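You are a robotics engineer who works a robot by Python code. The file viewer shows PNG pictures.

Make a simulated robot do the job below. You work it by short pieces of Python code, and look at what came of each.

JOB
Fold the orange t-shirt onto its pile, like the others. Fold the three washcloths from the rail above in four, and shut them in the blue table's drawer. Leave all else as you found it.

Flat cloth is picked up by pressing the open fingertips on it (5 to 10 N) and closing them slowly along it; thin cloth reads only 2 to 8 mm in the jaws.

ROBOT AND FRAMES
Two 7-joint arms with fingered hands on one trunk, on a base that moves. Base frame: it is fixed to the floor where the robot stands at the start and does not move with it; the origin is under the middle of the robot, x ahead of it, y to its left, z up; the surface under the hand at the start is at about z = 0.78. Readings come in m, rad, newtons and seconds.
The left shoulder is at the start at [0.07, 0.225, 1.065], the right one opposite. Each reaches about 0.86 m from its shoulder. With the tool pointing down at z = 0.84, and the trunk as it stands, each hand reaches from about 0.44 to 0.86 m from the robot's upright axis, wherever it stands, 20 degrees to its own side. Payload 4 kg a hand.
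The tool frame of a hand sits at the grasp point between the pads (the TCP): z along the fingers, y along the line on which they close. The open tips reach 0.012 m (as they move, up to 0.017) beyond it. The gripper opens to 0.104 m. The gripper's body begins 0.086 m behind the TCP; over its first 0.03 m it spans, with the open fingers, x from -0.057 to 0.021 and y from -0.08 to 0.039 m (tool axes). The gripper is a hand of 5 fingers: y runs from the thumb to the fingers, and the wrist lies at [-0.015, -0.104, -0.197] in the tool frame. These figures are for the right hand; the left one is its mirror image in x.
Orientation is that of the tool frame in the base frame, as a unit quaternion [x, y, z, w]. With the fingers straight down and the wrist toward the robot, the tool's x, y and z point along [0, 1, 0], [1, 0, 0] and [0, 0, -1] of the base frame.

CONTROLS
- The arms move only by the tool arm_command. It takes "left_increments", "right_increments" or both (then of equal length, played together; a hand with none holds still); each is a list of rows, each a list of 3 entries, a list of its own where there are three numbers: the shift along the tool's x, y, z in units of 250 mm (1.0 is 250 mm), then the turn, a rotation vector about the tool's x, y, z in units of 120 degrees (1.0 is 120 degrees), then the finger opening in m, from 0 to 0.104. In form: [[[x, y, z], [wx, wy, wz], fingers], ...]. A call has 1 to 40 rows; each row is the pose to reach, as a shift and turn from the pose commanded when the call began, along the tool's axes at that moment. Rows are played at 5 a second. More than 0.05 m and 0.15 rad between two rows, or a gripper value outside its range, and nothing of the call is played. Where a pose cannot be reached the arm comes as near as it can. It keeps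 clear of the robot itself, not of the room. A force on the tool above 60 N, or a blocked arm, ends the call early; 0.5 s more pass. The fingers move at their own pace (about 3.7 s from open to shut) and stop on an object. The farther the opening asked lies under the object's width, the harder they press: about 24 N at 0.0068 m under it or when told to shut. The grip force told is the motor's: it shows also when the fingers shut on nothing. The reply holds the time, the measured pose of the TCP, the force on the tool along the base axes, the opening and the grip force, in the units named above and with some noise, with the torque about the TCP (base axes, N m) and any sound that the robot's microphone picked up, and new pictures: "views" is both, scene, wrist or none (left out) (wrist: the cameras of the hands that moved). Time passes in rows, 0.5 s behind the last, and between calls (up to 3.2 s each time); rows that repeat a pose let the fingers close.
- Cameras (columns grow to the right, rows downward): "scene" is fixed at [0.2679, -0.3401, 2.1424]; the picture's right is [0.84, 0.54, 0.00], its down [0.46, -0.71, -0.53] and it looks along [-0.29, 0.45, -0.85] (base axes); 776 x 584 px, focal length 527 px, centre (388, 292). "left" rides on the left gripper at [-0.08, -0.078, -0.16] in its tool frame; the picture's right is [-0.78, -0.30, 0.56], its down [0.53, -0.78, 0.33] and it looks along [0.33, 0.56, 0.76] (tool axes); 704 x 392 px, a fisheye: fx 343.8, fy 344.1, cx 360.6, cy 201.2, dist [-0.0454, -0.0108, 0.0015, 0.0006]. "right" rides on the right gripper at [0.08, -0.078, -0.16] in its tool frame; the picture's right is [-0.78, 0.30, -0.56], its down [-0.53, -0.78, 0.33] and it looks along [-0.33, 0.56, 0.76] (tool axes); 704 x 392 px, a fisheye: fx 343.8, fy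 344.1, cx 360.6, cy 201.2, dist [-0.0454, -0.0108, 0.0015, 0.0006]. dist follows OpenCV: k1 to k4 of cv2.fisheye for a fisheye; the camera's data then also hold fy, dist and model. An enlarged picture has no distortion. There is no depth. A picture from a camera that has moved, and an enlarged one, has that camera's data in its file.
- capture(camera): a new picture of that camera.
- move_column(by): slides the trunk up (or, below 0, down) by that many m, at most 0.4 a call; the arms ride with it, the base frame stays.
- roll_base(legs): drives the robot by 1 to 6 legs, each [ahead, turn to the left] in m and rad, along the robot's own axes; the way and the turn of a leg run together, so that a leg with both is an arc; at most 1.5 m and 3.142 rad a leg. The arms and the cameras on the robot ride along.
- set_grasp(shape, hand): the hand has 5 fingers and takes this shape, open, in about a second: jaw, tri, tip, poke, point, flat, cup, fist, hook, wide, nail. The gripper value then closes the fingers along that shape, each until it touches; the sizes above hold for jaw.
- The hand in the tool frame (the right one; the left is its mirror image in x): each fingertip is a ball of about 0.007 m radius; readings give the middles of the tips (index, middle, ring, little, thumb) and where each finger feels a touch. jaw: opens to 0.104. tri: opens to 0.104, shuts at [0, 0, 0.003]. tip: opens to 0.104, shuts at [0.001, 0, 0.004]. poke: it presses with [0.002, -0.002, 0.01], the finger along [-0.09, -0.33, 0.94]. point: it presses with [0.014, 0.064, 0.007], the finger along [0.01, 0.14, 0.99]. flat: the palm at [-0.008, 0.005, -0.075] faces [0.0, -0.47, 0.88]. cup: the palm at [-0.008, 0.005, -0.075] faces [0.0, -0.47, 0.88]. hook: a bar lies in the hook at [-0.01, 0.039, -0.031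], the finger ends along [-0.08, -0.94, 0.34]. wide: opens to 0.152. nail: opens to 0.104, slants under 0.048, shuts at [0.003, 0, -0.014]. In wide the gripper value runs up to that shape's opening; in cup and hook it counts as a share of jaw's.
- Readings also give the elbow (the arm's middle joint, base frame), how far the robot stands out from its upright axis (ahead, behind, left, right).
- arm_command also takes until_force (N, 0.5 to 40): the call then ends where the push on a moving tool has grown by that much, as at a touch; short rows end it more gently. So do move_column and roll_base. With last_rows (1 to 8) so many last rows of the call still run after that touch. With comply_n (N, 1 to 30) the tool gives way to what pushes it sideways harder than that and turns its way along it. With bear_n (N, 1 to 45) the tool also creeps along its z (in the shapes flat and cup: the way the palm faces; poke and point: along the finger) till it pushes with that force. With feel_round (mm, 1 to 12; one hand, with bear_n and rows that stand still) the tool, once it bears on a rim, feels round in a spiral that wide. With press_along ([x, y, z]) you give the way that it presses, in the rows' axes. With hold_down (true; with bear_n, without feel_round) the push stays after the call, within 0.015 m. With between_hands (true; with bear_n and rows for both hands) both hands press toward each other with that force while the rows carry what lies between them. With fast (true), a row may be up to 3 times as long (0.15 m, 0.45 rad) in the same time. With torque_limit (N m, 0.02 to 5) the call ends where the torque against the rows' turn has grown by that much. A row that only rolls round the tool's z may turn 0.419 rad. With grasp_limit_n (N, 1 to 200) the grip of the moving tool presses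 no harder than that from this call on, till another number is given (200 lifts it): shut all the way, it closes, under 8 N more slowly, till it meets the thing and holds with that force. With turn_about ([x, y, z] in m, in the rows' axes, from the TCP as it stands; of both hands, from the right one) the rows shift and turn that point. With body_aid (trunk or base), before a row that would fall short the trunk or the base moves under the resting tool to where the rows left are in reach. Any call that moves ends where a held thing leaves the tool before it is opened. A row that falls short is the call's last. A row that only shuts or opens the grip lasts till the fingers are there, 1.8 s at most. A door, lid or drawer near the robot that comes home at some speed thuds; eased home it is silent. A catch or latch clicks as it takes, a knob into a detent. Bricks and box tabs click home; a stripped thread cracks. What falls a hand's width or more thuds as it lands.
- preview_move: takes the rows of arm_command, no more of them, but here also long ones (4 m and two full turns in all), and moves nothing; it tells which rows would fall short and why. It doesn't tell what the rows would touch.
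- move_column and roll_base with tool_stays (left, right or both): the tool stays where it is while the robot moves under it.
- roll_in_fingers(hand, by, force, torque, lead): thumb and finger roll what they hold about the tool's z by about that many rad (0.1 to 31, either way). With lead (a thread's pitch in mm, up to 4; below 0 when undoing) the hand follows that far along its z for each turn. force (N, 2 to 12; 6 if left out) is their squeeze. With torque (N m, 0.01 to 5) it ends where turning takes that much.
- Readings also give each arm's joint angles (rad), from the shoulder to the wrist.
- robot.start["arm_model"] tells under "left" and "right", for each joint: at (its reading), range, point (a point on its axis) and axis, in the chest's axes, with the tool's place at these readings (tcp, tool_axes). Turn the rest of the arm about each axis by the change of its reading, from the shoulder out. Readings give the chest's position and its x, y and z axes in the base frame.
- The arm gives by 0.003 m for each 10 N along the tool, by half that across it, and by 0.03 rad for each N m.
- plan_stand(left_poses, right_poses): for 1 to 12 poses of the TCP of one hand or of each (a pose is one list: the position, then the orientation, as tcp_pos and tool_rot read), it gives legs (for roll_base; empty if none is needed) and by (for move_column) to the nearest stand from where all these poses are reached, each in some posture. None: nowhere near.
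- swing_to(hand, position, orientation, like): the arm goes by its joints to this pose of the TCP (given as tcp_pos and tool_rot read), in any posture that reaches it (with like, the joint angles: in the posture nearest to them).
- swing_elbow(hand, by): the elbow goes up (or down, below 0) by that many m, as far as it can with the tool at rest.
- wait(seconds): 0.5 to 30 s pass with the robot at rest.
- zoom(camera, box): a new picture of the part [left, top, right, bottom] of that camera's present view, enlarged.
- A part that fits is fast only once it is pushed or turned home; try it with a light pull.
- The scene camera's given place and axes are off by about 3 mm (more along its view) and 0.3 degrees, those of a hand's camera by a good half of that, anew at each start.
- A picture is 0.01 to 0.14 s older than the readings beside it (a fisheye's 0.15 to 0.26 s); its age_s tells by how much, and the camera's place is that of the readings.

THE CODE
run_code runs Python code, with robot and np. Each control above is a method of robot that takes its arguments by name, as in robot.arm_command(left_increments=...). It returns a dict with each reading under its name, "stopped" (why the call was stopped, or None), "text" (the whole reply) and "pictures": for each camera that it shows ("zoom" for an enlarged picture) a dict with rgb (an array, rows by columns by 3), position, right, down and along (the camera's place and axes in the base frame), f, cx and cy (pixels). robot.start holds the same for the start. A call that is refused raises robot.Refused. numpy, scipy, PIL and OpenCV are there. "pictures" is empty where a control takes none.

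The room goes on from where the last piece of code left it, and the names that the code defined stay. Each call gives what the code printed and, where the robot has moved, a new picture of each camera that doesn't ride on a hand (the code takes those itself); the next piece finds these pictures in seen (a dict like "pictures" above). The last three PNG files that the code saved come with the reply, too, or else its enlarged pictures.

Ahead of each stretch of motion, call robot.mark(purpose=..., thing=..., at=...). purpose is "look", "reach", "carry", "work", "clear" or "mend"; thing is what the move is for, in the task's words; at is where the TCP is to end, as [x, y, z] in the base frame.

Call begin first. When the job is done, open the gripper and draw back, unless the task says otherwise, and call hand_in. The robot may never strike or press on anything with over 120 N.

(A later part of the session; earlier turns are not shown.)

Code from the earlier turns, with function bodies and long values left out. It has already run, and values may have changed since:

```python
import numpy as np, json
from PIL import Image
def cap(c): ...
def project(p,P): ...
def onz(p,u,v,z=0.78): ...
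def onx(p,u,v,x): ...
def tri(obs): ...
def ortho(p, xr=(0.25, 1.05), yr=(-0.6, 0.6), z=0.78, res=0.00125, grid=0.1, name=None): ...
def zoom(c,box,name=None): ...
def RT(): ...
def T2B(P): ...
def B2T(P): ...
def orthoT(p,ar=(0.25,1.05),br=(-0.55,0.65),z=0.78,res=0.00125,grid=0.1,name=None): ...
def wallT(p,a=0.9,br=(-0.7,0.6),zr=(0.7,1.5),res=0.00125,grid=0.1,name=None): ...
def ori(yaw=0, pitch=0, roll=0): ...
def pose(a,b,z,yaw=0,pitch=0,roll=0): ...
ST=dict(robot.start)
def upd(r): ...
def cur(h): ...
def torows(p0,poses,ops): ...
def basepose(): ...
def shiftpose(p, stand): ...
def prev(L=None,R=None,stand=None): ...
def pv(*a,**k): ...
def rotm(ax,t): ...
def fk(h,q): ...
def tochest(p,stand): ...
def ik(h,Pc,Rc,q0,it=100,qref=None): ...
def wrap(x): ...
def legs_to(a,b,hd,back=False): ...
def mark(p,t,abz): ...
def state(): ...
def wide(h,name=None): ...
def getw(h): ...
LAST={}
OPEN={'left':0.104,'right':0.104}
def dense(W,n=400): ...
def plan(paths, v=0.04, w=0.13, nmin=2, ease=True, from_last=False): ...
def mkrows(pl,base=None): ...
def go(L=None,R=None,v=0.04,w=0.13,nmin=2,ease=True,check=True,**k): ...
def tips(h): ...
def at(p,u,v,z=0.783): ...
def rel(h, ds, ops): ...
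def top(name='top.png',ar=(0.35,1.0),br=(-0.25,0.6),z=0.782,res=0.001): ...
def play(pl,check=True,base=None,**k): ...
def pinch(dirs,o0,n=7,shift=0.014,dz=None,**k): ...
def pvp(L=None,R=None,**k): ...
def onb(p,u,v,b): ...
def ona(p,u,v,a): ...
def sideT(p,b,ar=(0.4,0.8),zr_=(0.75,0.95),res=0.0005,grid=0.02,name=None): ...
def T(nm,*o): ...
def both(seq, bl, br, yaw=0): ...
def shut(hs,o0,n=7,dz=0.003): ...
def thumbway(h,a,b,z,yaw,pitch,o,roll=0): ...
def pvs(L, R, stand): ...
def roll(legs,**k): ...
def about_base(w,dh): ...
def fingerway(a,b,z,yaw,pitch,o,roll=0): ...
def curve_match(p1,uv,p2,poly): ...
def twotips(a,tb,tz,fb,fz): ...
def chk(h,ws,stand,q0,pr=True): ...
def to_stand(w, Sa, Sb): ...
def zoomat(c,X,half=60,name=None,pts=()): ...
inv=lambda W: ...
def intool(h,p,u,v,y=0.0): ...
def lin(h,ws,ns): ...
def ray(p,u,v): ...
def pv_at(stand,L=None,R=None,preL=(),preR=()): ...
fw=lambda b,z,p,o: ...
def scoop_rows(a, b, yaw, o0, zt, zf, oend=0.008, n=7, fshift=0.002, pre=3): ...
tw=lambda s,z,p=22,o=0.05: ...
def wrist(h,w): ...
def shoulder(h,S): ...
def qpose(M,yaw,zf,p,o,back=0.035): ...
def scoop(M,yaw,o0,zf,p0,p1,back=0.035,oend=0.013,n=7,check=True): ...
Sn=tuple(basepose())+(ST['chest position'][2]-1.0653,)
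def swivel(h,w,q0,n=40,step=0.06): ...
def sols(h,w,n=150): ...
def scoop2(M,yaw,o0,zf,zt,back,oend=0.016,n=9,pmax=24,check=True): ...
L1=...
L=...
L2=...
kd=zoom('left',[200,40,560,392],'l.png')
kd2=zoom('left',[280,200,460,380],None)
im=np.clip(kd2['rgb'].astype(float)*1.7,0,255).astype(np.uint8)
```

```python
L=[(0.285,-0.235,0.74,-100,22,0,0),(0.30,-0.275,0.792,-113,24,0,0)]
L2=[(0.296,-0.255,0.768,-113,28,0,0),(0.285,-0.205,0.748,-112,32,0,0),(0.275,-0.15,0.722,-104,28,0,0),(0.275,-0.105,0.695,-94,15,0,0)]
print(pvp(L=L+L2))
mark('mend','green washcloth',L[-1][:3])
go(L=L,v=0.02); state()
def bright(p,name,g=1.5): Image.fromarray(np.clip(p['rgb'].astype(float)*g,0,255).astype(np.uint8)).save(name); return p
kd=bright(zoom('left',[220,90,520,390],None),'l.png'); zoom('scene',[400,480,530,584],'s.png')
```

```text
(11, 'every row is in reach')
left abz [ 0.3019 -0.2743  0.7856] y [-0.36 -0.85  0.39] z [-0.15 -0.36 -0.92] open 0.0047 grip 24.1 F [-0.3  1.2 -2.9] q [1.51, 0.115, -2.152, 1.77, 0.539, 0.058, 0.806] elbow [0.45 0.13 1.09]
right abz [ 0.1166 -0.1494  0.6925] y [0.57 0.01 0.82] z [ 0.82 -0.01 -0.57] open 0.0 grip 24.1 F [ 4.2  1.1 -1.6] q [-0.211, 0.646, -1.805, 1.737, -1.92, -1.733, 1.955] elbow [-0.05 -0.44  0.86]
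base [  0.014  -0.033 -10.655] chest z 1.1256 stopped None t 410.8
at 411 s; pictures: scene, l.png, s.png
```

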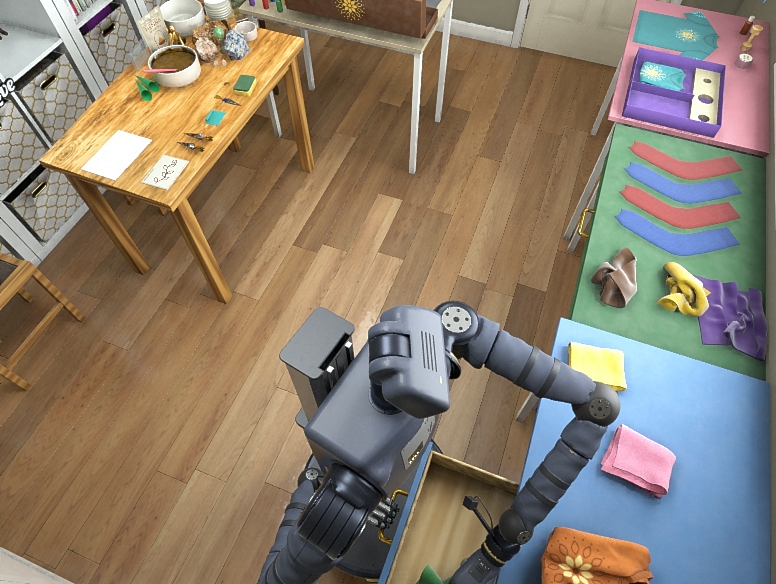

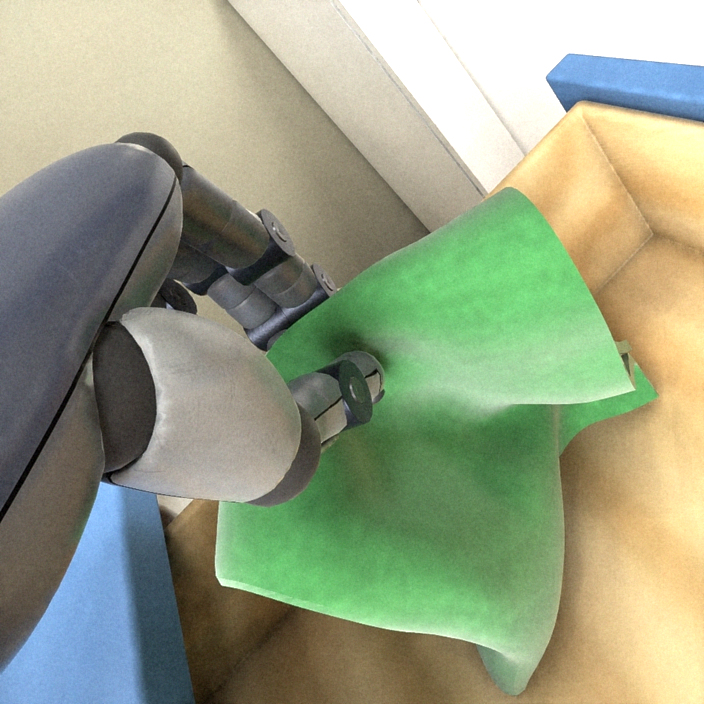

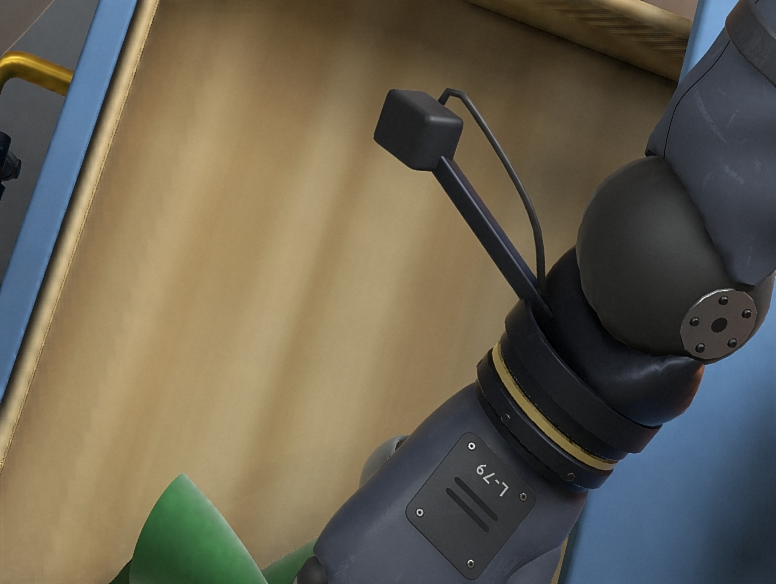

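```python
for nm,uv in(('far low',(515,692)),('near low',(656,397)),('mid',(562,455)),('near fold',(634,388)),('far fold',(218,580)),('crest',(510,188))): print(nm,[at(kd,*uv,z) for z in (0.662,0.69,0.75,0.78)])
print(ST['left_opening'])
kw_=bright(wide('left'),'l.png',1.2)
```

```text
far low [array([ 0.343 , -0.2391,  0.662 ]), array([ 0.3358, -0.2252,  0.69  ]), array([ 0.3202, -0.1952,  0.75  ]), array([ 0.3124, -0.1802,  0.78  ])]
near low [array([ 0.23  , -0.2764,  0.662 ]), array([ 0.2359, -0.2581,  0.69  ]), array([ 0.2484, -0.2189,  0.75  ]), array([ 0.2547, -0.1992,  0.78  ])]
mid [array([ 0.272 , -0.2883,  0.662 ]), array([ 0.273 , -0.2686,  0.69  ]), array([ 0.2751, -0.2264,  0.75  ]), array([ 0.2761, -0.2053,  0.78  ])]
near fold [array([ 0.232 , -0.2859,  0.662 ]), array([ 0.2376, -0.2665,  0.69  ]), array([ 0.2497, -0.2249,  0.75  ]), array([ 0.2557, -0.2041,  0.78  ])]
far fold [array([ 0.4467, -0.3837,  0.662 ]), array([ 0.4274, -0.3529,  0.69  ]), array([ 0.386 , -0.2869,  0.75  ]), array([ 0.3653, -0.254 ,  0.78  ])]
crest [array([ 0.1717, -0.4394,  0.662 ]), array([ 0.1844, -0.4022,  0.69  ]), array([ 0.2114, -0.3223,  0.75  ]), array([ 0.225 , -0.2824,  0.78  ])]
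0.0047
at 411 s; pictures: l.png
```

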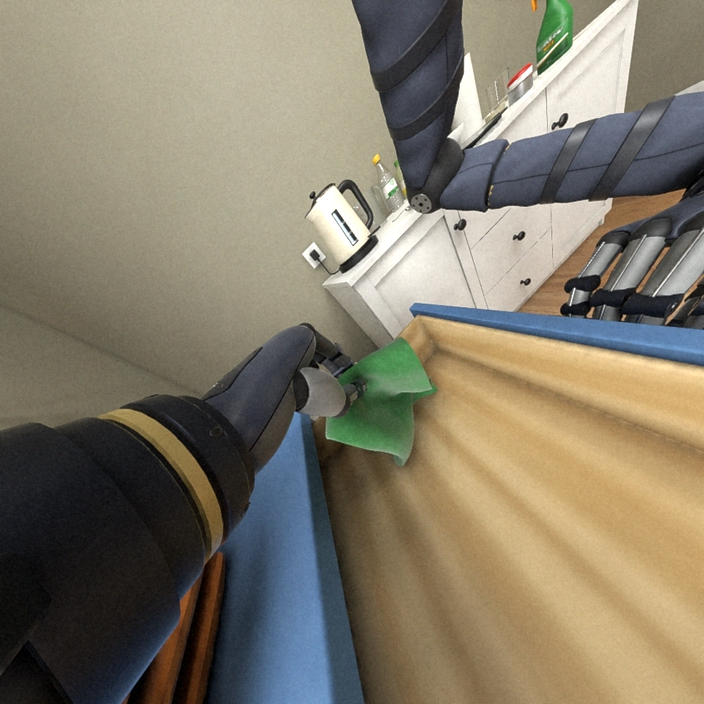

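```python
L=[(0.297,-0.25,0.778,-110,33,0,0),(0.288,-0.205,0.768,-106,40,0,0),(0.282,-0.165,0.752,-102,42,0,0)]
L2=[(0.28,-0.14,0.725,-97,32,0,0),(0.28,-0.125,0.695,-94,18,0,0)]
print(pvp(L=L+L2))
mark('carry','green washcloth',L2[-1][:3])
go(L=L,v=0.02); state()
kd=bright(zoom('left',[220,90,520,390],None),'l.png'); bright(zoom('scene',[400,480,530,584],None),'s.png',1.2)
```

```text
(9, 'every row is in reach')
left abz [ 0.2815 -0.1646  0.7522] y [-0.15 -0.73  0.67] z [-0.14 -0.65 -0.74] open 0.0047 grip 24.2 F [ 0.6 -0.8 -0.6] q [0.878, 0.677, -1.824, 1.963, 0.309, 0.18, 0.431] elbow [0.36 0.32 0.95]
right abz [ 0.1166 -0.1494  0.6925] y [0.57 0.01 0.82] z [ 0.82 -0.01 -0.57] open 0.0 grip 23.8 F [ 4.2  1.8 -1.5] q [-0.209, 0.648, -1.806, 1.738, -1.92, -1.731, 1.957] elbow [-0.05 -0.44  0.86]
base [  0.014  -0.033 -10.655] chest z 1.1256 stopped None t 413.5
at 414 s; pictures: scene, l.png, s.png
```

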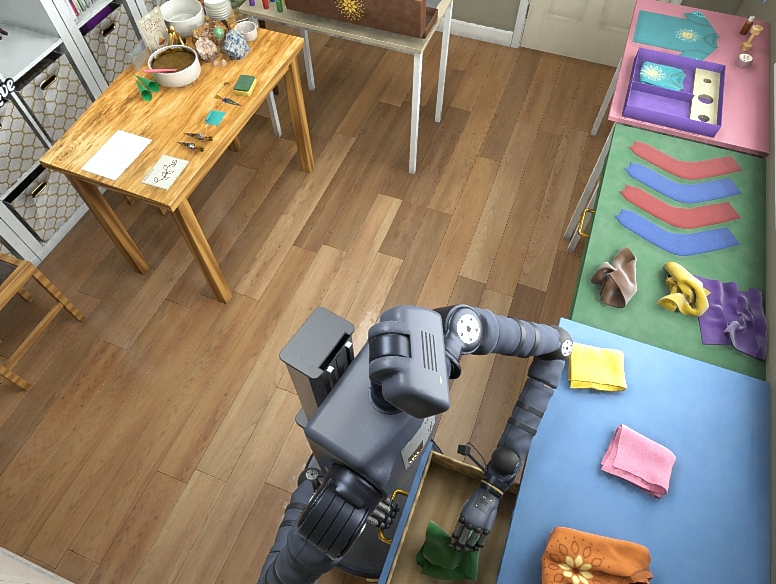

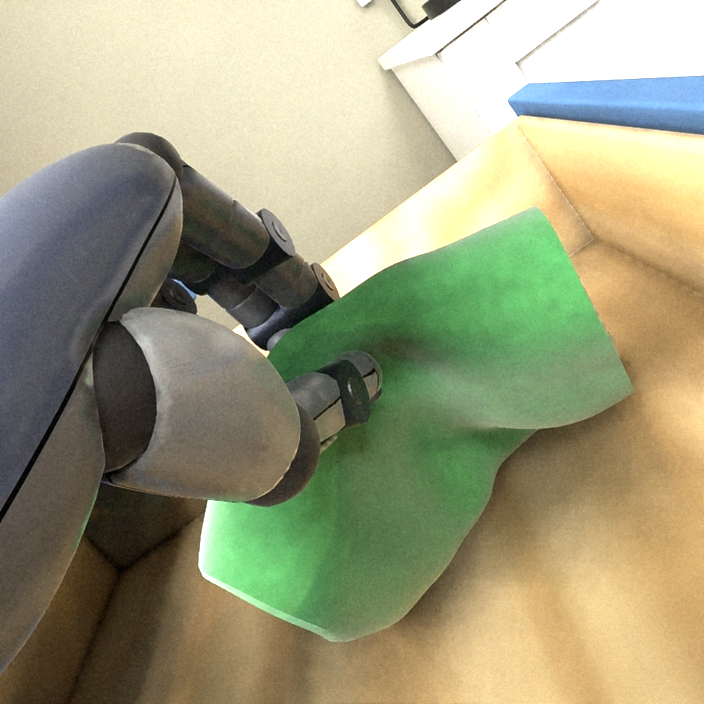

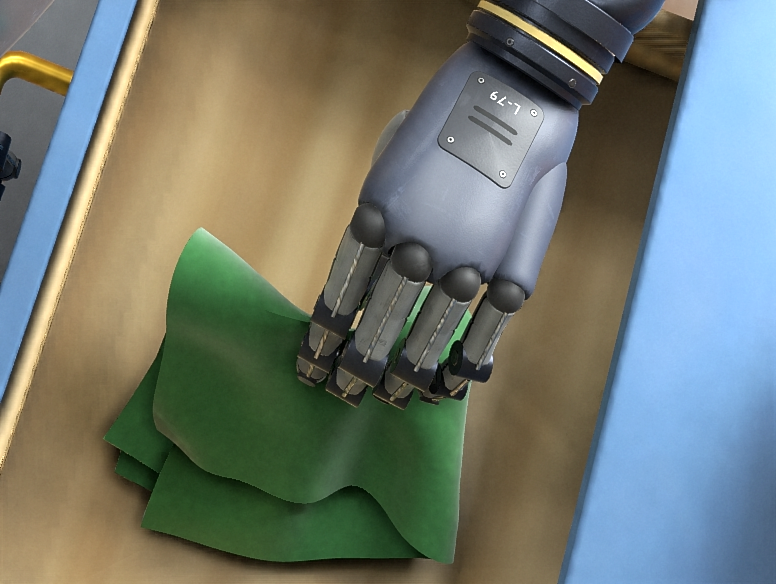

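```python
L=[(0.281,-0.132,0.732,-101,34,0,0),(0.28,-0.105,0.708,-100,22,0,0),(0.28,-0.092,0.688,-99,12,0,0)]
mark('carry','green washcloth',L[-1][:3])
go(L=L,v=0.015); state()
kd=bright(zoom('left',[220,90,520,390],None),'l.png'); bright(zoom('scene',[400,460,540,584],None),'s.png',1.2)
```

```text
left abz [ 0.2799 -0.0934  0.69  ] y [-0.15 -0.97  0.21] z [-0.03 -0.21 -0.98] open 0.0043 grip 24.2 F [-0.5 -2.5  5.2] q [1.091, 0.674, -2.059, 2.117, 0.382, -0.349, 0.485] elbow [0.39 0.32 0.99]
right abz [ 0.1166 -0.1495  0.6924] y [0.57 0.01 0.82] z [ 0.82 -0.01 -0.57] open 0.0 grip 24.4 F [ 4.5  2.5 -1.7] q [-0.209, 0.648, -1.806, 1.737, -1.918, -1.731, 1.957] elbow [-0.05 -0.44  0.86]
base [  0.014  -0.033 -10.655] chest z 1.1257 stopped None t 415.9
at 416 s; pictures: scene, l.png, s.png
```

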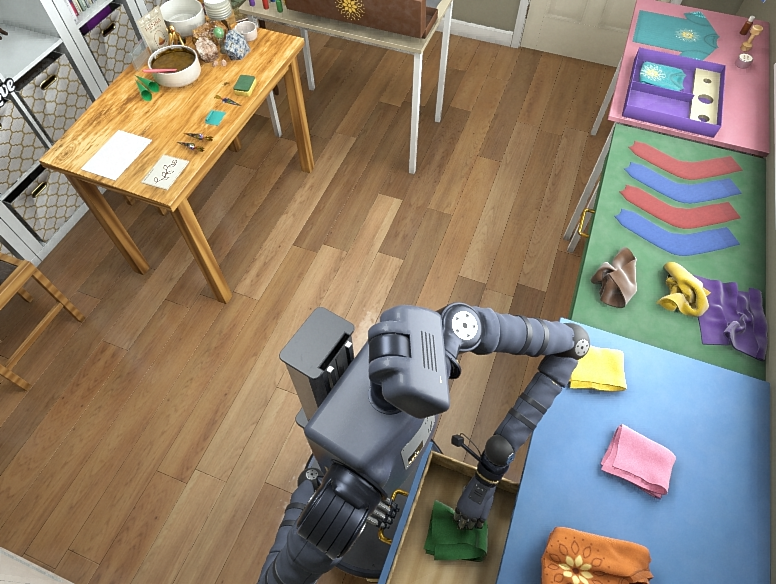

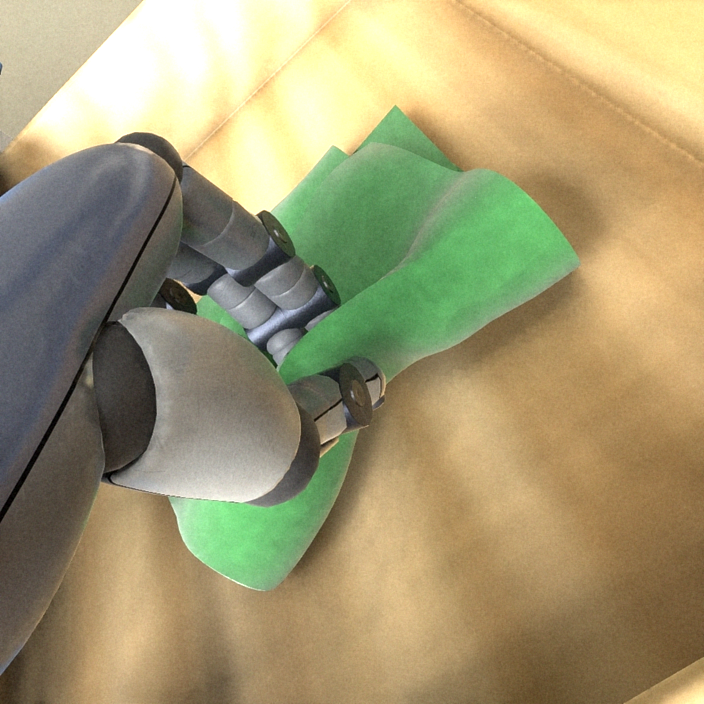

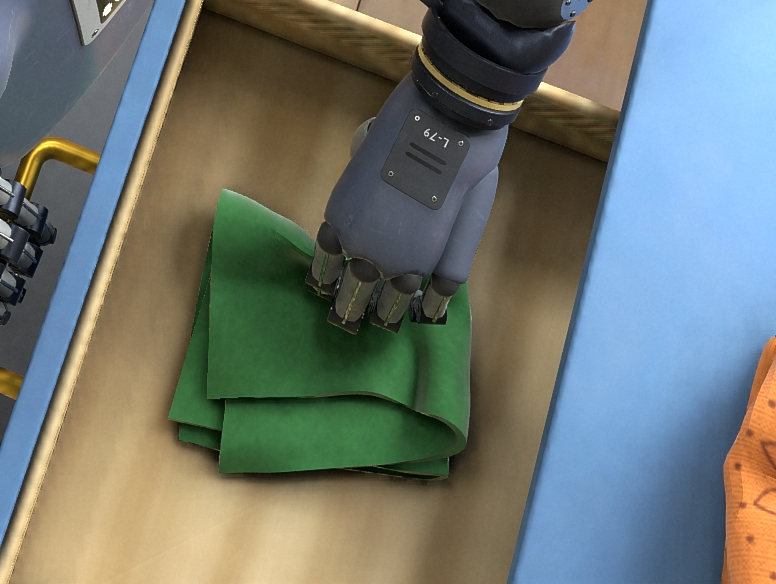

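```python
w0=getw('left'); F0=tips('left')[:2].mean(0); print(F0)
fw=lambda z,p,o,db=0: fingerway(0.2775,-0.1035+db,z,-99,p,o)
mark('clear','green washcloth',(0.285,-0.085,0.76))
rows=lin('left',[fw(0.691,8,0.02),fw(0.692,3,0.042),fw(0.712,0,0.046),fw(0.745,0,0.046)],[3,3,2,2])
play({'left':rows}); state()
kd=bright(zoom('left',[220,60,550,390],None),'l.png'); bright(zoom('scene',[400,460,540,584],None),'s.png',1.2)
```

```text
[ 0.2828 -0.1077  0.6885]
left abz [ 0.2827 -0.0734  0.747 ] y [-0.16 -0.99  0.  ] z [ 0. -0. -1.] open 0.0456 grip 0.1 F [ 0.1 -0.8 -1.8] q [1.391, 0.599, -2.131, 2.304, 0.653, -0.616, 0.532] elbow [0.43 0.29 1.06]
right abz [ 0.1166 -0.1494  0.6924] y [0.57 0.01 0.82] z [ 0.82 -0.01 -0.57] open 0.0 grip 24.3 F [ 3.6  1.5 -1.9] q [-0.209, 0.648, -1.806, 1.74, -1.92, -1.731, 1.955] elbow [-0.05 -0.44  0.86]
base [  0.014  -0.033 -10.655] chest z 1.125 stopped None t 418.4
at 418 s; pictures: scene, l.png, s.png
```

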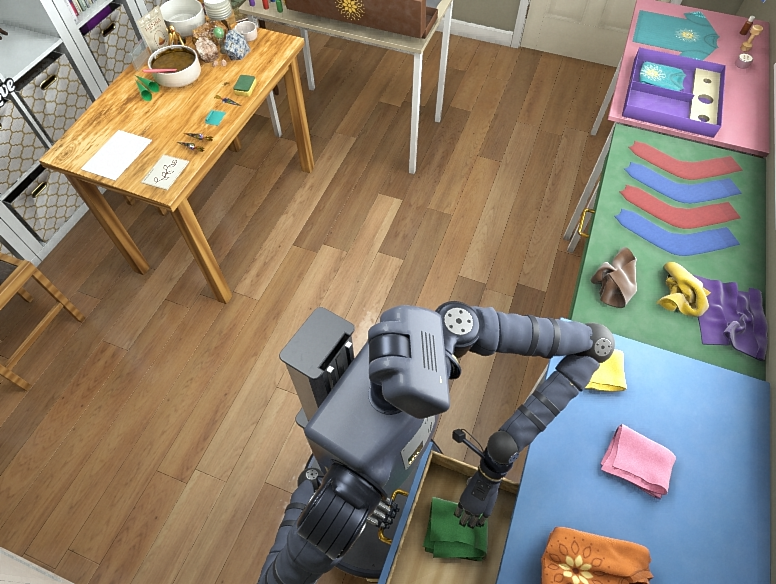

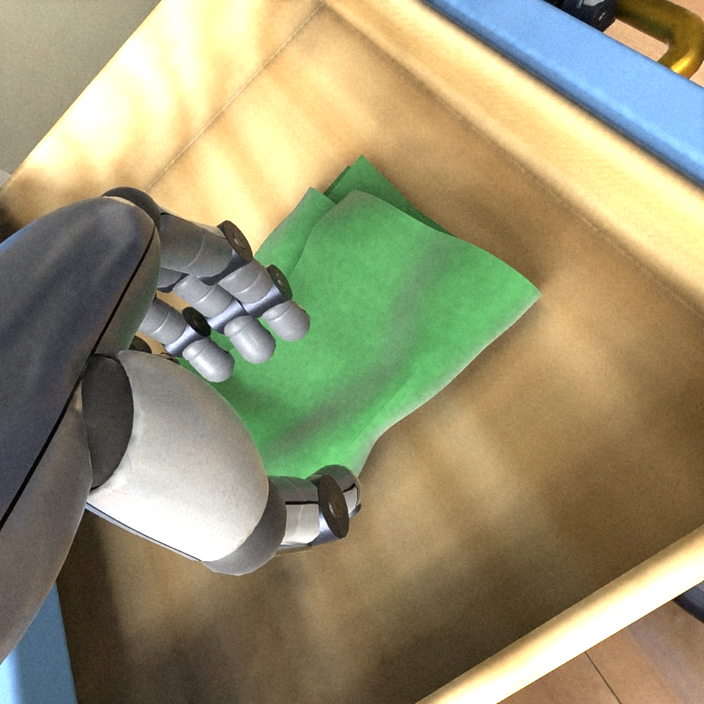

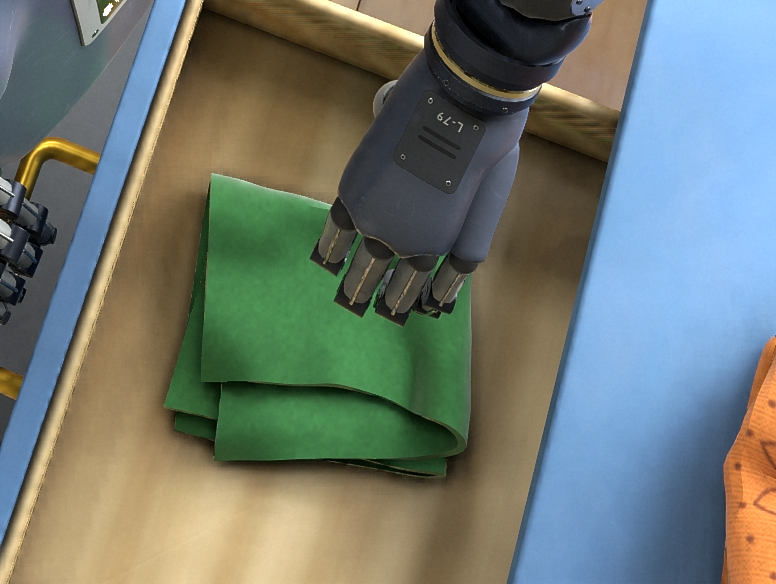

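```python
for uv in((541,295),(440,385),(372,440),(362,154),(311,186),(355,190)): print(uv,at(kd,*uv,0.672))
ps=zoom('scene',[400,460,540,584],None)
for uv in((213,174),(165,407),(175,430),(216,460),(203,380),(445,476),(465,440)): print('s',uv,at(ps,*uv,0.672))
top('t0.png',ar=(0.38,0.8),br=(0.05,0.52),z=0.792,res=0.0006)
```

```text
(541, 295) [ 0.1987 -0.0778  0.672 ]
(440, 385) [ 0.2542 -0.074   0.672 ]
(372, 440) [ 0.2933 -0.0733  0.672 ]
(362, 154) [ 0.2131 -0.2037  0.672 ]
(311, 186) [ 0.2459 -0.2128  0.672 ]
(355, 190) [ 0.2285 -0.1879  0.672 ]
s (213, 174) [ 0.2042 -0.0799  0.672 ]
s (165, 407) [ 0.218  -0.2019  0.672 ]
s (175, 430) [ 0.2266 -0.2105  0.672 ]
s (216, 460) [ 0.2516 -0.2162  0.672 ]
s (203, 380) [ 0.2328 -0.182   0.672 ]
s (445, 476) [ 0.3672 -0.1797  0.672 ]
s (465, 440) [ 0.3725 -0.1593  0.672 ]
at 418 s; pictures: t0.png
```

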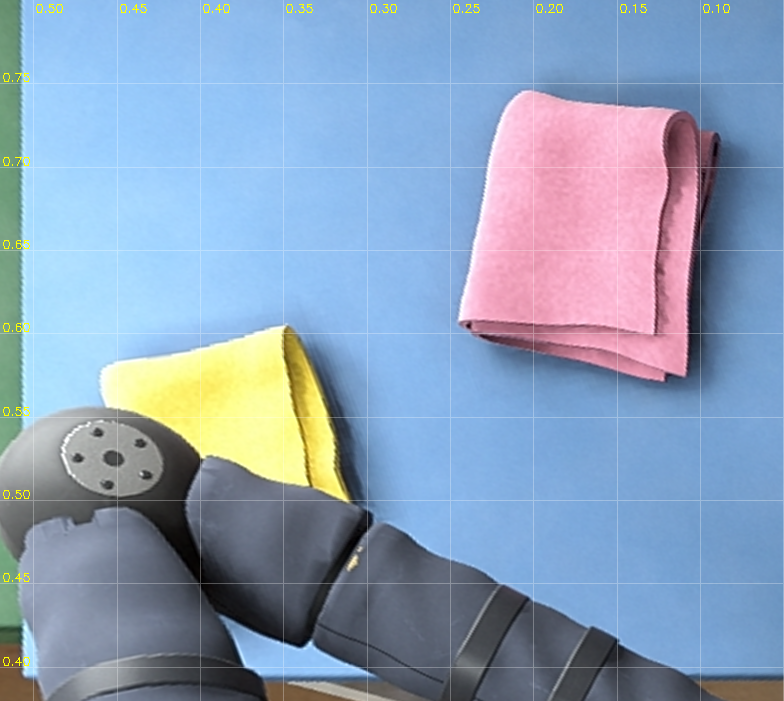

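```python
mark('work','green washcloth',(0.28,-0.078,0.687))
go(L=[(0.28,-0.115,0.72,-97,0,0,0.046),(0.28,-0.125,0.698,-96,0,0,0.046)],v=0.025)
go(L=[(0.28,-0.125,0.68,-96,0,0,0.046)],v=0.004,ease=False,until_force=5); w=getw('left'); print(w,ST['left_ft_force'])
z0=w[2]-0.001
go(L=[(0.28,-0.12,z0,-96,0,0,0.046),(0.28,-0.078,z0,-99,0,0,0.046)],v=0.014); state()
MP=(0.666,0.229); YP=-97
Lw=[(0.28,-0.078,0.725,-99,0,0,0.046),(0.31,-0.06,0.81,-97,-3,0,0.048),(0.43,0.07,0.875,-95,2,0,0.05),qpose(MP,YP,0.85,12,0.05,0.045)]
n,t=pvp(L=Lw+[qpose(MP,YP,0.802,12,0.05,0.045),qpose(MP,YP,0.802,24,0.016,0.045)]); print(n,t)
if 'every' in t:
    mark('reach','pink washcloth',qpose(MP,YP,0.802,12,0.05,0.045)[:3])
    go(L=Lw); state()
    kp=zoom('left',[250,90,550,390],'l.png'); bright(zoom('scene',[400,460,540,584],None),'s.png',1.2)
```

```text
STOPPED: stopped in row 4 (left hand): the force on the tool changed by as much as was asked; the commanded pose now lies on the row's line, as far along as the tool got
[  0.27981771  -0.12548367   0.6915     -96.12702381   0.10392192  -0.23419761   0.046     ] [-1.8, 2.3, 3.5]
left abz [ 0.2796 -0.078   0.6912] y [-0.15 -0.99  0.  ] z [ 0. -0. -1.] open 0.0468 grip 0.0 F [-1.9 -2.4  3.3] q [1.234, 0.565, -2.143, 2.171, 0.515, -0.576, 0.538] elbow [0.42 0.28 1.02]
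right abz [ 0.1172 -0.1494  0.6915] y [0.57 0.01 0.82] z [ 0.82 -0.01 -0.57] open 0.0 grip 24.9 F [2.4 1.7 0. ] q [-0.209, 0.646, -1.805, 1.735, -1.916, -1.733, 1.958] elbow [-0.05 -0.44  0.86]
base [  0.014  -0.033 -10.655] chest z 1.1254 stopped None t 422.7
20 every row is in reach
left abz [0.6647 0.2164 0.8485] y [-0.12 -0.97  0.2 ] z [-0.02 -0.2  -0.98] open 0.0499 grip 0.0 F [-0.8  0.6 -0.3] q [1.395, 0.874, -1.621, 0.791, 2.48, -1.443, -1.747] elbow [0.39 0.37 1.09]
right abz [ 0.1175 -0.1494  0.6913] y [0.57 0.01 0.82] z [ 0.82 -0.01 -0.57] open 0.0 grip 24.2 F [ 1.7  1.3 -0.9] q [-0.208, 0.644, -1.806, 1.733, -1.915, -1.735, 1.96] elbow [-0.05 -0.44  0.86]
base [  0.014  -0.033 -10.655] chest z 1.1259 stopped None t 427.2
at 427 s; pictures: scene, l.png, s.png
```

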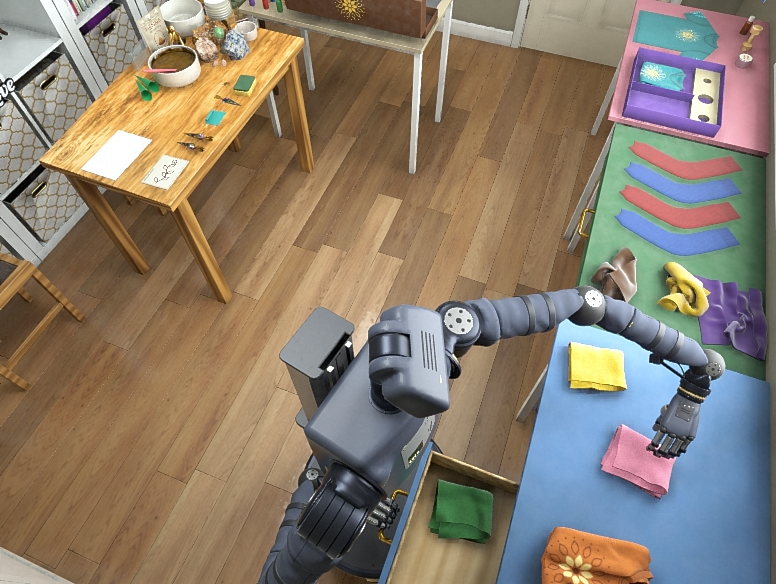

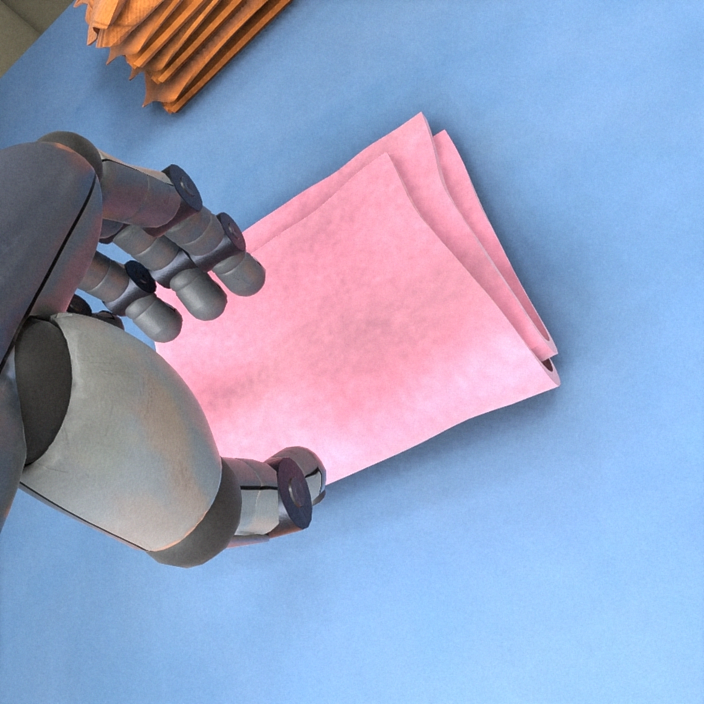

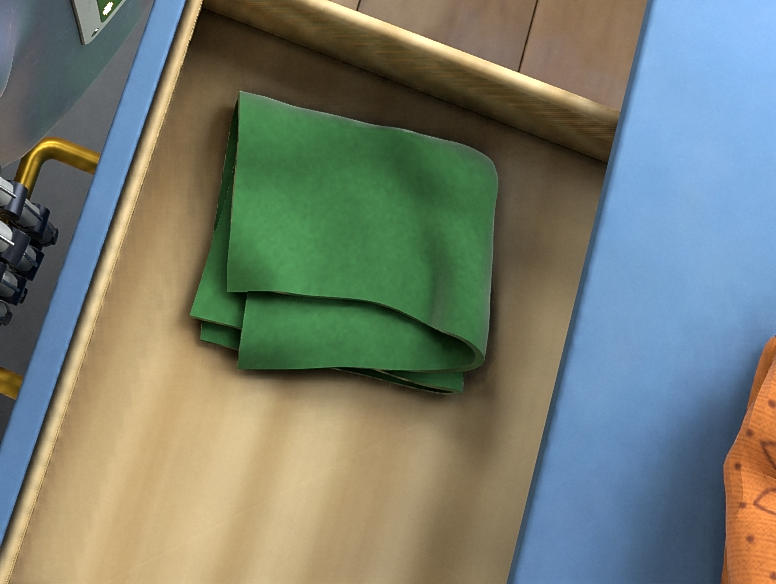

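```python
for uv in((560,385),(500,408),(440,433),(380,462),(332,483)): print(uv,at(kp,*uv,0.793))
print(at(kp,421,112,0.79),at(kp,445,130,0.785),at(kp,386,152,0.795))
r=upd(robot.set_grasp(shape='tri',hand='left')); OPEN['left']=float(ST['left_opening']); LAST['left'][6]=OPEN['left']
print(ST['left_fingertips'],ST['left_opening']); 
kp2=zoom('left',[200,40,550,390],'l.png')
```

```text
(560, 385) [0.5997 0.2488 0.793 ]
(500, 408) [0.6181 0.2448 0.793 ]
(440, 433) [0.6384 0.241  0.793 ]
(380, 462) [0.661 0.238 0.793]
(332, 483) [0.68   0.2349 0.793 ]
[0.5716 0.1118 0.79  ] [0.5693 0.1253 0.785 ] [0.5946 0.1231 0.795 ]
[[-0.0095, 0.0567, 0.0027], [0.0082, 0.0589, 0.0043], [0.0261, -0.0055, -0.0512], [0.0372, -0.0084, -0.0567], [0.0002, -0.0587, 0.0026]] 0.1029
at 428 s; pictures: scene, l.png
```

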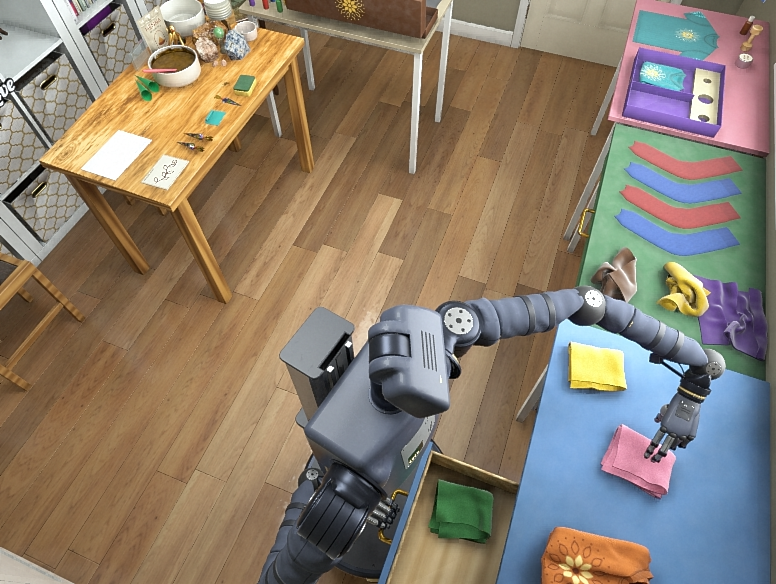

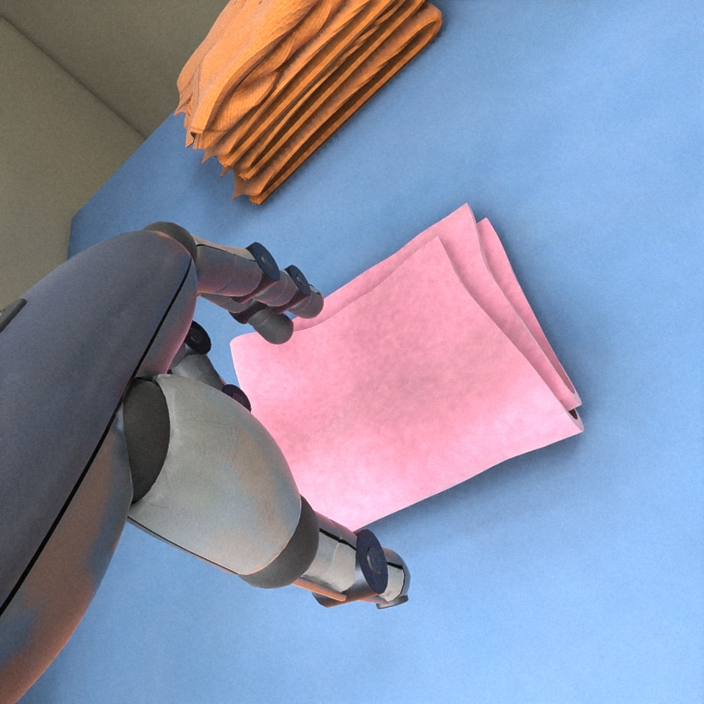

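```python
MP=(0.667,0.237); YP=-99; BK=0.044; O0=0.046
mark('reach','pink washcloth',qpose(MP,YP,0.803,14,O0,BK)[:3])
rows=lin('left',[qpose(MP,YP,0.845,13,0.07,BK+0.012),qpose(MP,YP,0.826,14,O0,BK),qpose(MP,YP,0.811,14,O0,BK)],[5,5,3])
play({'left':rows})
go(L=[qpose(MP,YP,0.797,14,O0,BK)],v=0.004,ease=False,until_force=6); state(); print(tips('left'))
kq=zoom('left',[250,130,510,390],'l0.png')
```

```text
STOPPED: stopped in row 4 (left hand): the force on the tool changed by as much as was asked; the commanded pose now lies on the row's line, as far along as the tool got
left abz [0.6657 0.2234 0.8   ] y [-0.15 -0.96  0.24] z [-0.04 -0.24 -0.97] open 0.0459 grip 0.0 F [ 0.8 -0.8  2.2] q [1.274, 0.749, -1.56, 0.515, 2.498, -1.548, -1.92] elbow [0.41 0.33 1.05]
right abz [ 0.1178 -0.1491  0.6902] y [0.57 0.01 0.82] z [ 0.82 -0.01 -0.57] open 0.0 grip 24.2 F [ 1.9  1.7 -1. ] q [-0.206, 0.642, -1.805, 1.728, -1.915, -1.733, 1.962] elbow [-0.05 -0.44  0.86]
base [  0.014  -0.033 -10.655] chest z 1.1259 stopped stopped in row 4 (left hand): the force on the tool changed by as much as was asked; the commanded pose now lies on the row's line, as far along as the tool got t 432.7
[[0.6519 0.195  0.8033]
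 [0.668  0.1924 0.8039]
 [0.6933 0.2395 0.8514]
 [0.705  0.2411 0.8575]
 [0.6704 0.2532 0.7899]]
at 433 s; pictures: scene, l0.png
```

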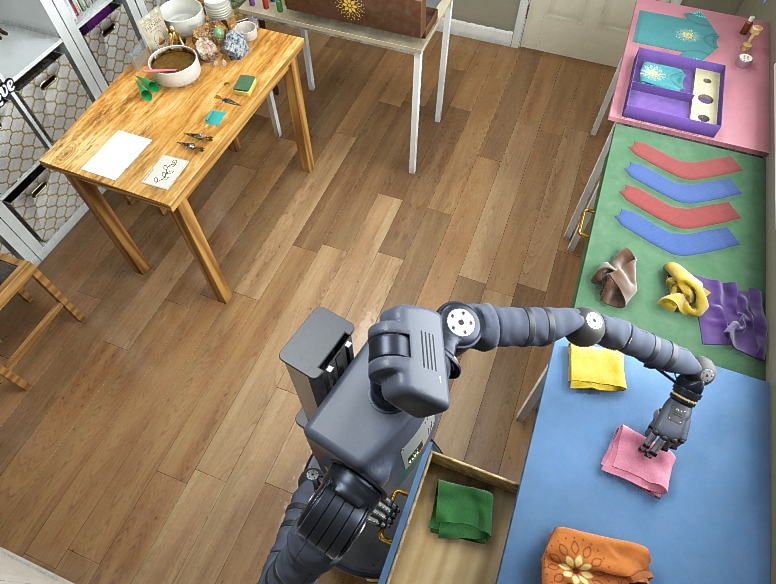

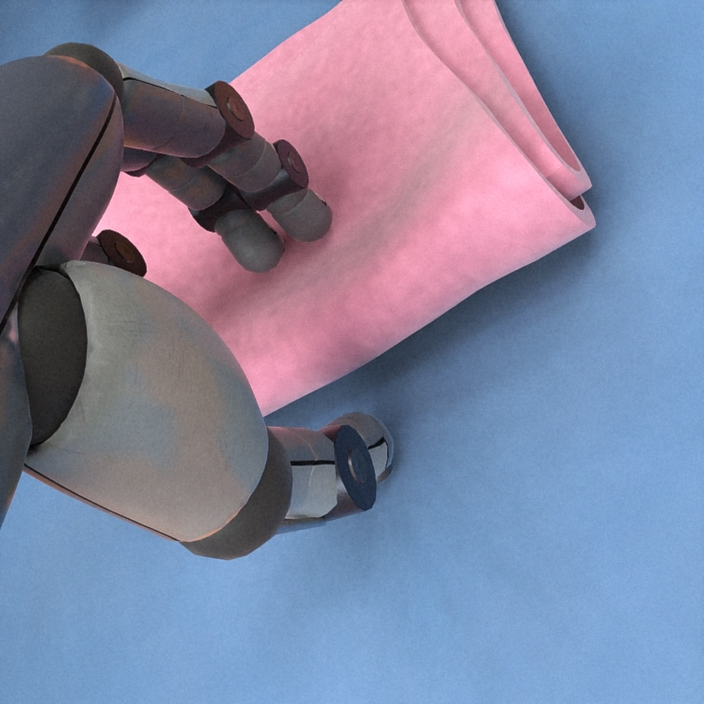

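```python
mark('work','pink washcloth',(0.662,0.207,0.799))
scoop2(MP,YP,O0,0.8012,0.7868,BK,n=8,pmax=24); state(); print(tips('left'))
zoom('left',[250,130,470,350],'l.png'); zoom('scene',[590,410,690,510],'s.png')
```

```text
left abz [0.66   0.2082 0.7998] y [-0.15 -0.9   0.41] z [-0.07 -0.4  -0.91] open 0.0099 grip 23.8 F [-0.1  1.5  2.8] q [1.21, 0.593, -1.405, 0.178, 2.515, -1.765, -2.037] elbow [0.42 0.29 1.03]
right abz [ 0.1178 -0.1491  0.6901] y [0.57 0.01 0.82] z [ 0.82 -0.01 -0.57] open 0.0 grip 24.2 F [ 3.5  2.  -0.5] q [-0.206, 0.642, -1.805, 1.728, -1.913, -1.731, 1.962] elbow [-0.05 -0.44  0.86]
base [  0.014  -0.033 -10.655] chest z 1.1263 stopped None t 435.6
[[0.6508 0.1965 0.8016]
 [0.6677 0.1945 0.8002]
 [0.6895 0.2338 0.8571]
 [0.7021 0.2352 0.8624]
 [0.6586 0.214  0.796 ]]
at 436 s; pictures: scene, l.png, s.png
```

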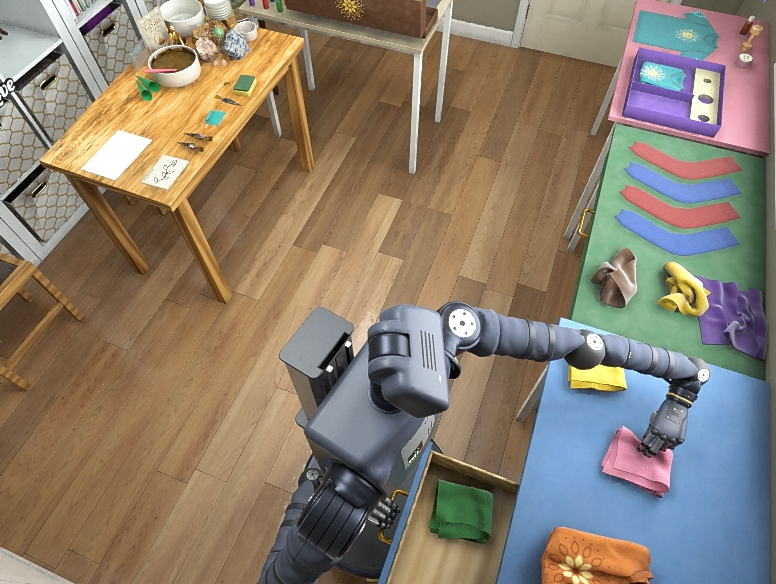

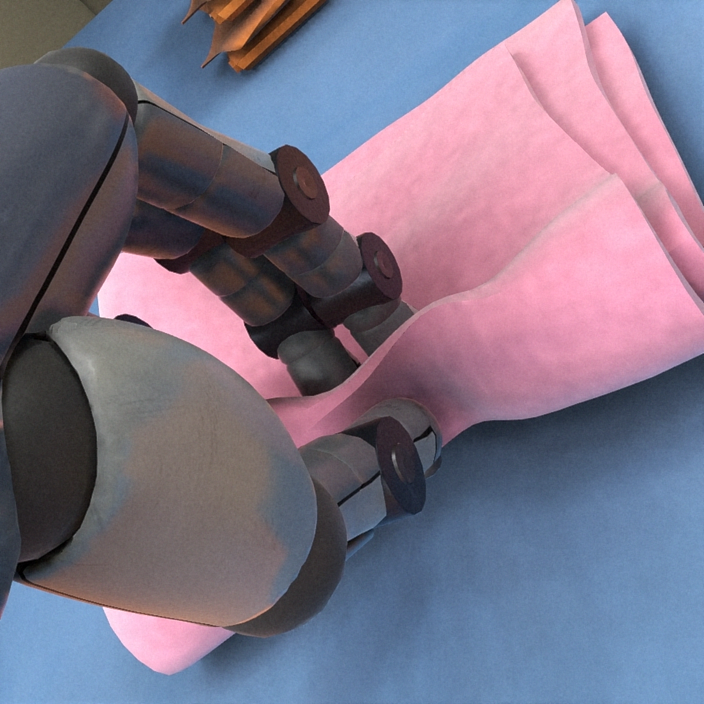

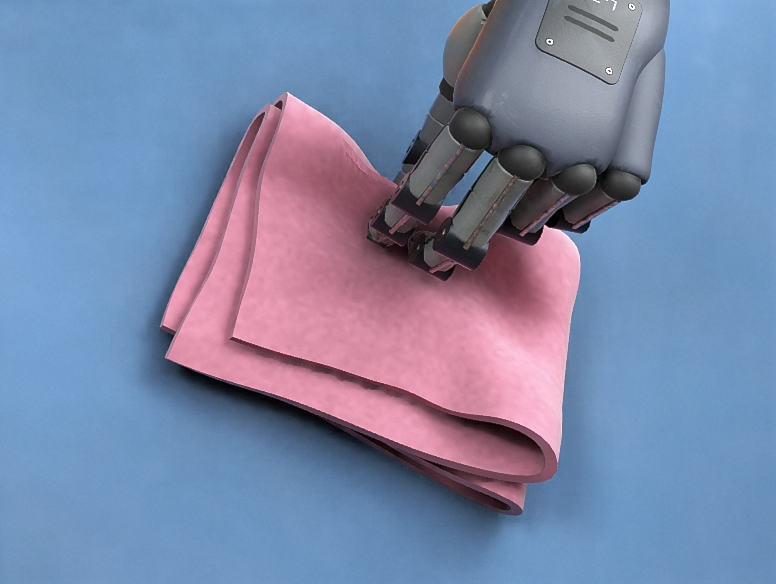

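```python
mark('carry','pink washcloth',(0.28,-0.22,0.69))
go(L=[(0.648,0.195,0.845,-98,20,0,0),(0.60,0.17,0.905,-96,16,0,0),(0.52,0.12,0.925,-94,10,0,0)],v=0.028); state()
zoom('left',[200,60,560,392],'l.png'); zoom('scene',[540,400,660,520],'s.png')
```

```text
left abz [0.5217 0.1199 0.9224] y [-0.07 -0.98  0.17] z [-0.01 -0.17 -0.99] open 0.0059 grip 23.7 F [ 0.9  0.5 -0.3] q [1.346, 1.25, -1.381, 1.812, 2.19, -1.087, -1.077] elbow [0.3  0.45 1.1 ]
right abz [ 0.1179 -0.1492  0.6901] y [0.57 0.01 0.82] z [ 0.82 -0.01 -0.57] open 0.0 grip 23.9 F [ 1.4  1.5 -0.5] q [-0.206, 0.642, -1.805, 1.726, -1.913, -1.733, 1.962] elbow [-0.05 -0.44  0.86]
base [  0.014  -0.033 -10.655] chest z 1.1263 stopped None t 438.1
at 439 s; pictures: scene, l.png, s.png
```

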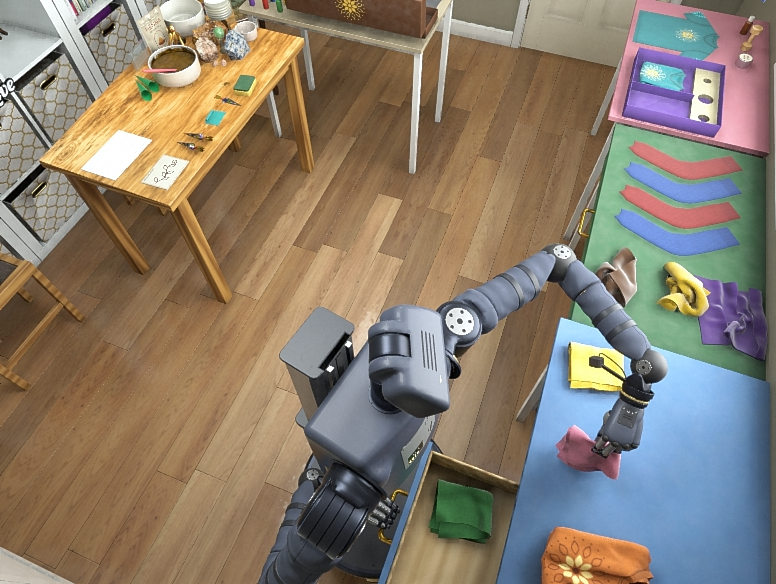

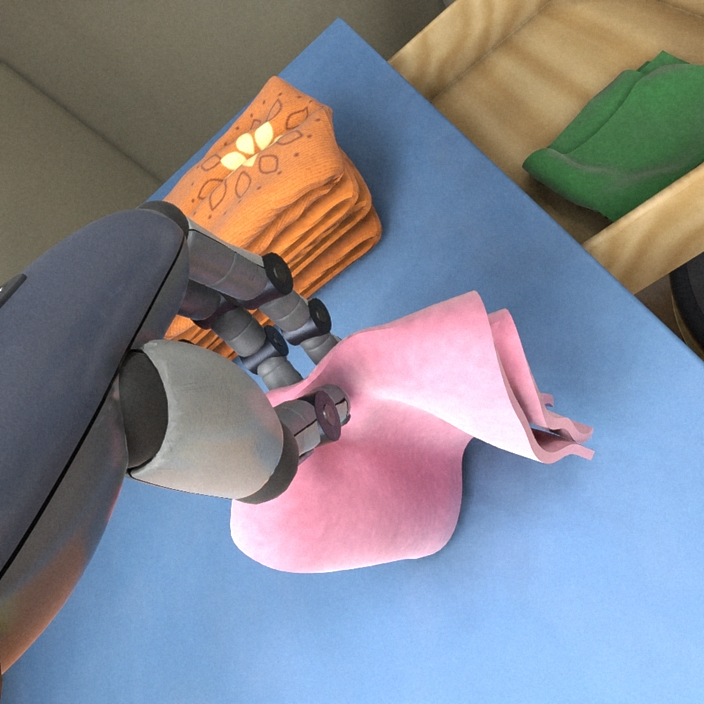

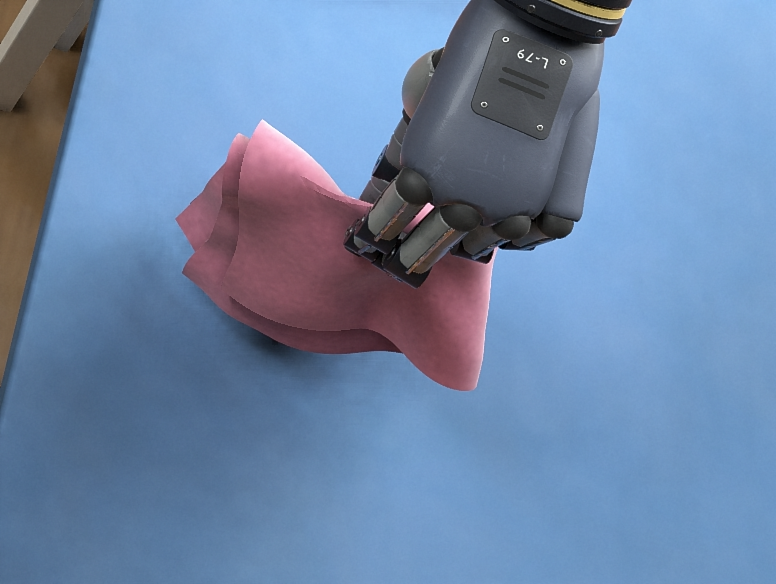

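```python
Y=-92
L=[(0.385,-0.01,0.925,-93,0,0,0),(0.295,-0.19,0.91,Y,4,0,0),(0.28,-0.355,0.895,Y,18,0,0),(0.278,-0.405,0.862,Y,28,0,0),(0.278,-0.395,0.805,Y,36,0,0)]
L2=[(0.278,-0.34,0.785,Y,38,0,0),(0.278,-0.278,0.765,Y,38,0,0),(0.278,-0.24,0.738,Y,33,0,0),(0.278,-0.218,0.712,Y,24,0,0)]
n,t=pvp(L=L+L2+[(0.278,-0.208,0.692,Y,12,0,0)]); print(n,t)
_=chk('left',L+L2,Sn,ST['left_joint angles'])
```

```text
26 every row is in reach
left [  0.385  -0.01    0.925 -93.      0.      0.   ] e 0.0000 [ 1.51  1.   -1.51  2.32  1.64 -0.96 -0.15] elbow [0.36 0.4  1.11]
left [  0.295  -0.19    0.91  -92.      4.      0.   ] e 0.0000 [ 1.51  0.34 -1.62  2.25  1.09 -0.94  0.63] elbow [0.45 0.21 1.11]
left [  0.28   -0.355   0.895 -92.     18.      0.   ] e 0.0001 [ 1.33 -0.03 -1.62  1.85  0.77 -0.77  0.7 ] elbow [0.43 0.09 1.05]
left [  0.278  -0.405   0.862 -92.     28.      0.   ] e 0.0002 [ 1.14 -0.09 -1.64  1.7   0.5  -0.59  0.73] elbow [0.41 0.07 0.99]
left [  0.278  -0.395   0.805 -92.     36.      0.   ] e 0.0000 [ 0.9  -0.   -1.64  1.64  0.2  -0.38  0.74] elbow [0.37 0.11 0.92]
left [  0.278  -0.34    0.785 -92.     38.      0.   ] e 0.0001 [ 0.8   0.17 -1.62  1.77  0.1  -0.32  0.72] elbow [0.36 0.17 0.89]
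left [  0.278  -0.278   0.765 -92.     38.      0.   ] e 0.0001 [ 0.73  0.36 -1.63  1.89  0.04 -0.26  0.7 ] elbow [0.35 0.23 0.89]
left [  0.278  -0.24    0.738 -92.     33.      0.   ] e 0.0000 [ 0.76  0.44 -1.69  1.94  0.06 -0.29  0.69] elbow [0.35 0.26 0.9 ]
left [  0.278  -0.218   0.712 -92.     24.      0.   ] e 0.0000 [ 0.86  0.43 -1.8   1.95  0.15 -0.4   0.7 ] elbow [0.37 0.25 0.92]
at 442 s; pictures: scene
```

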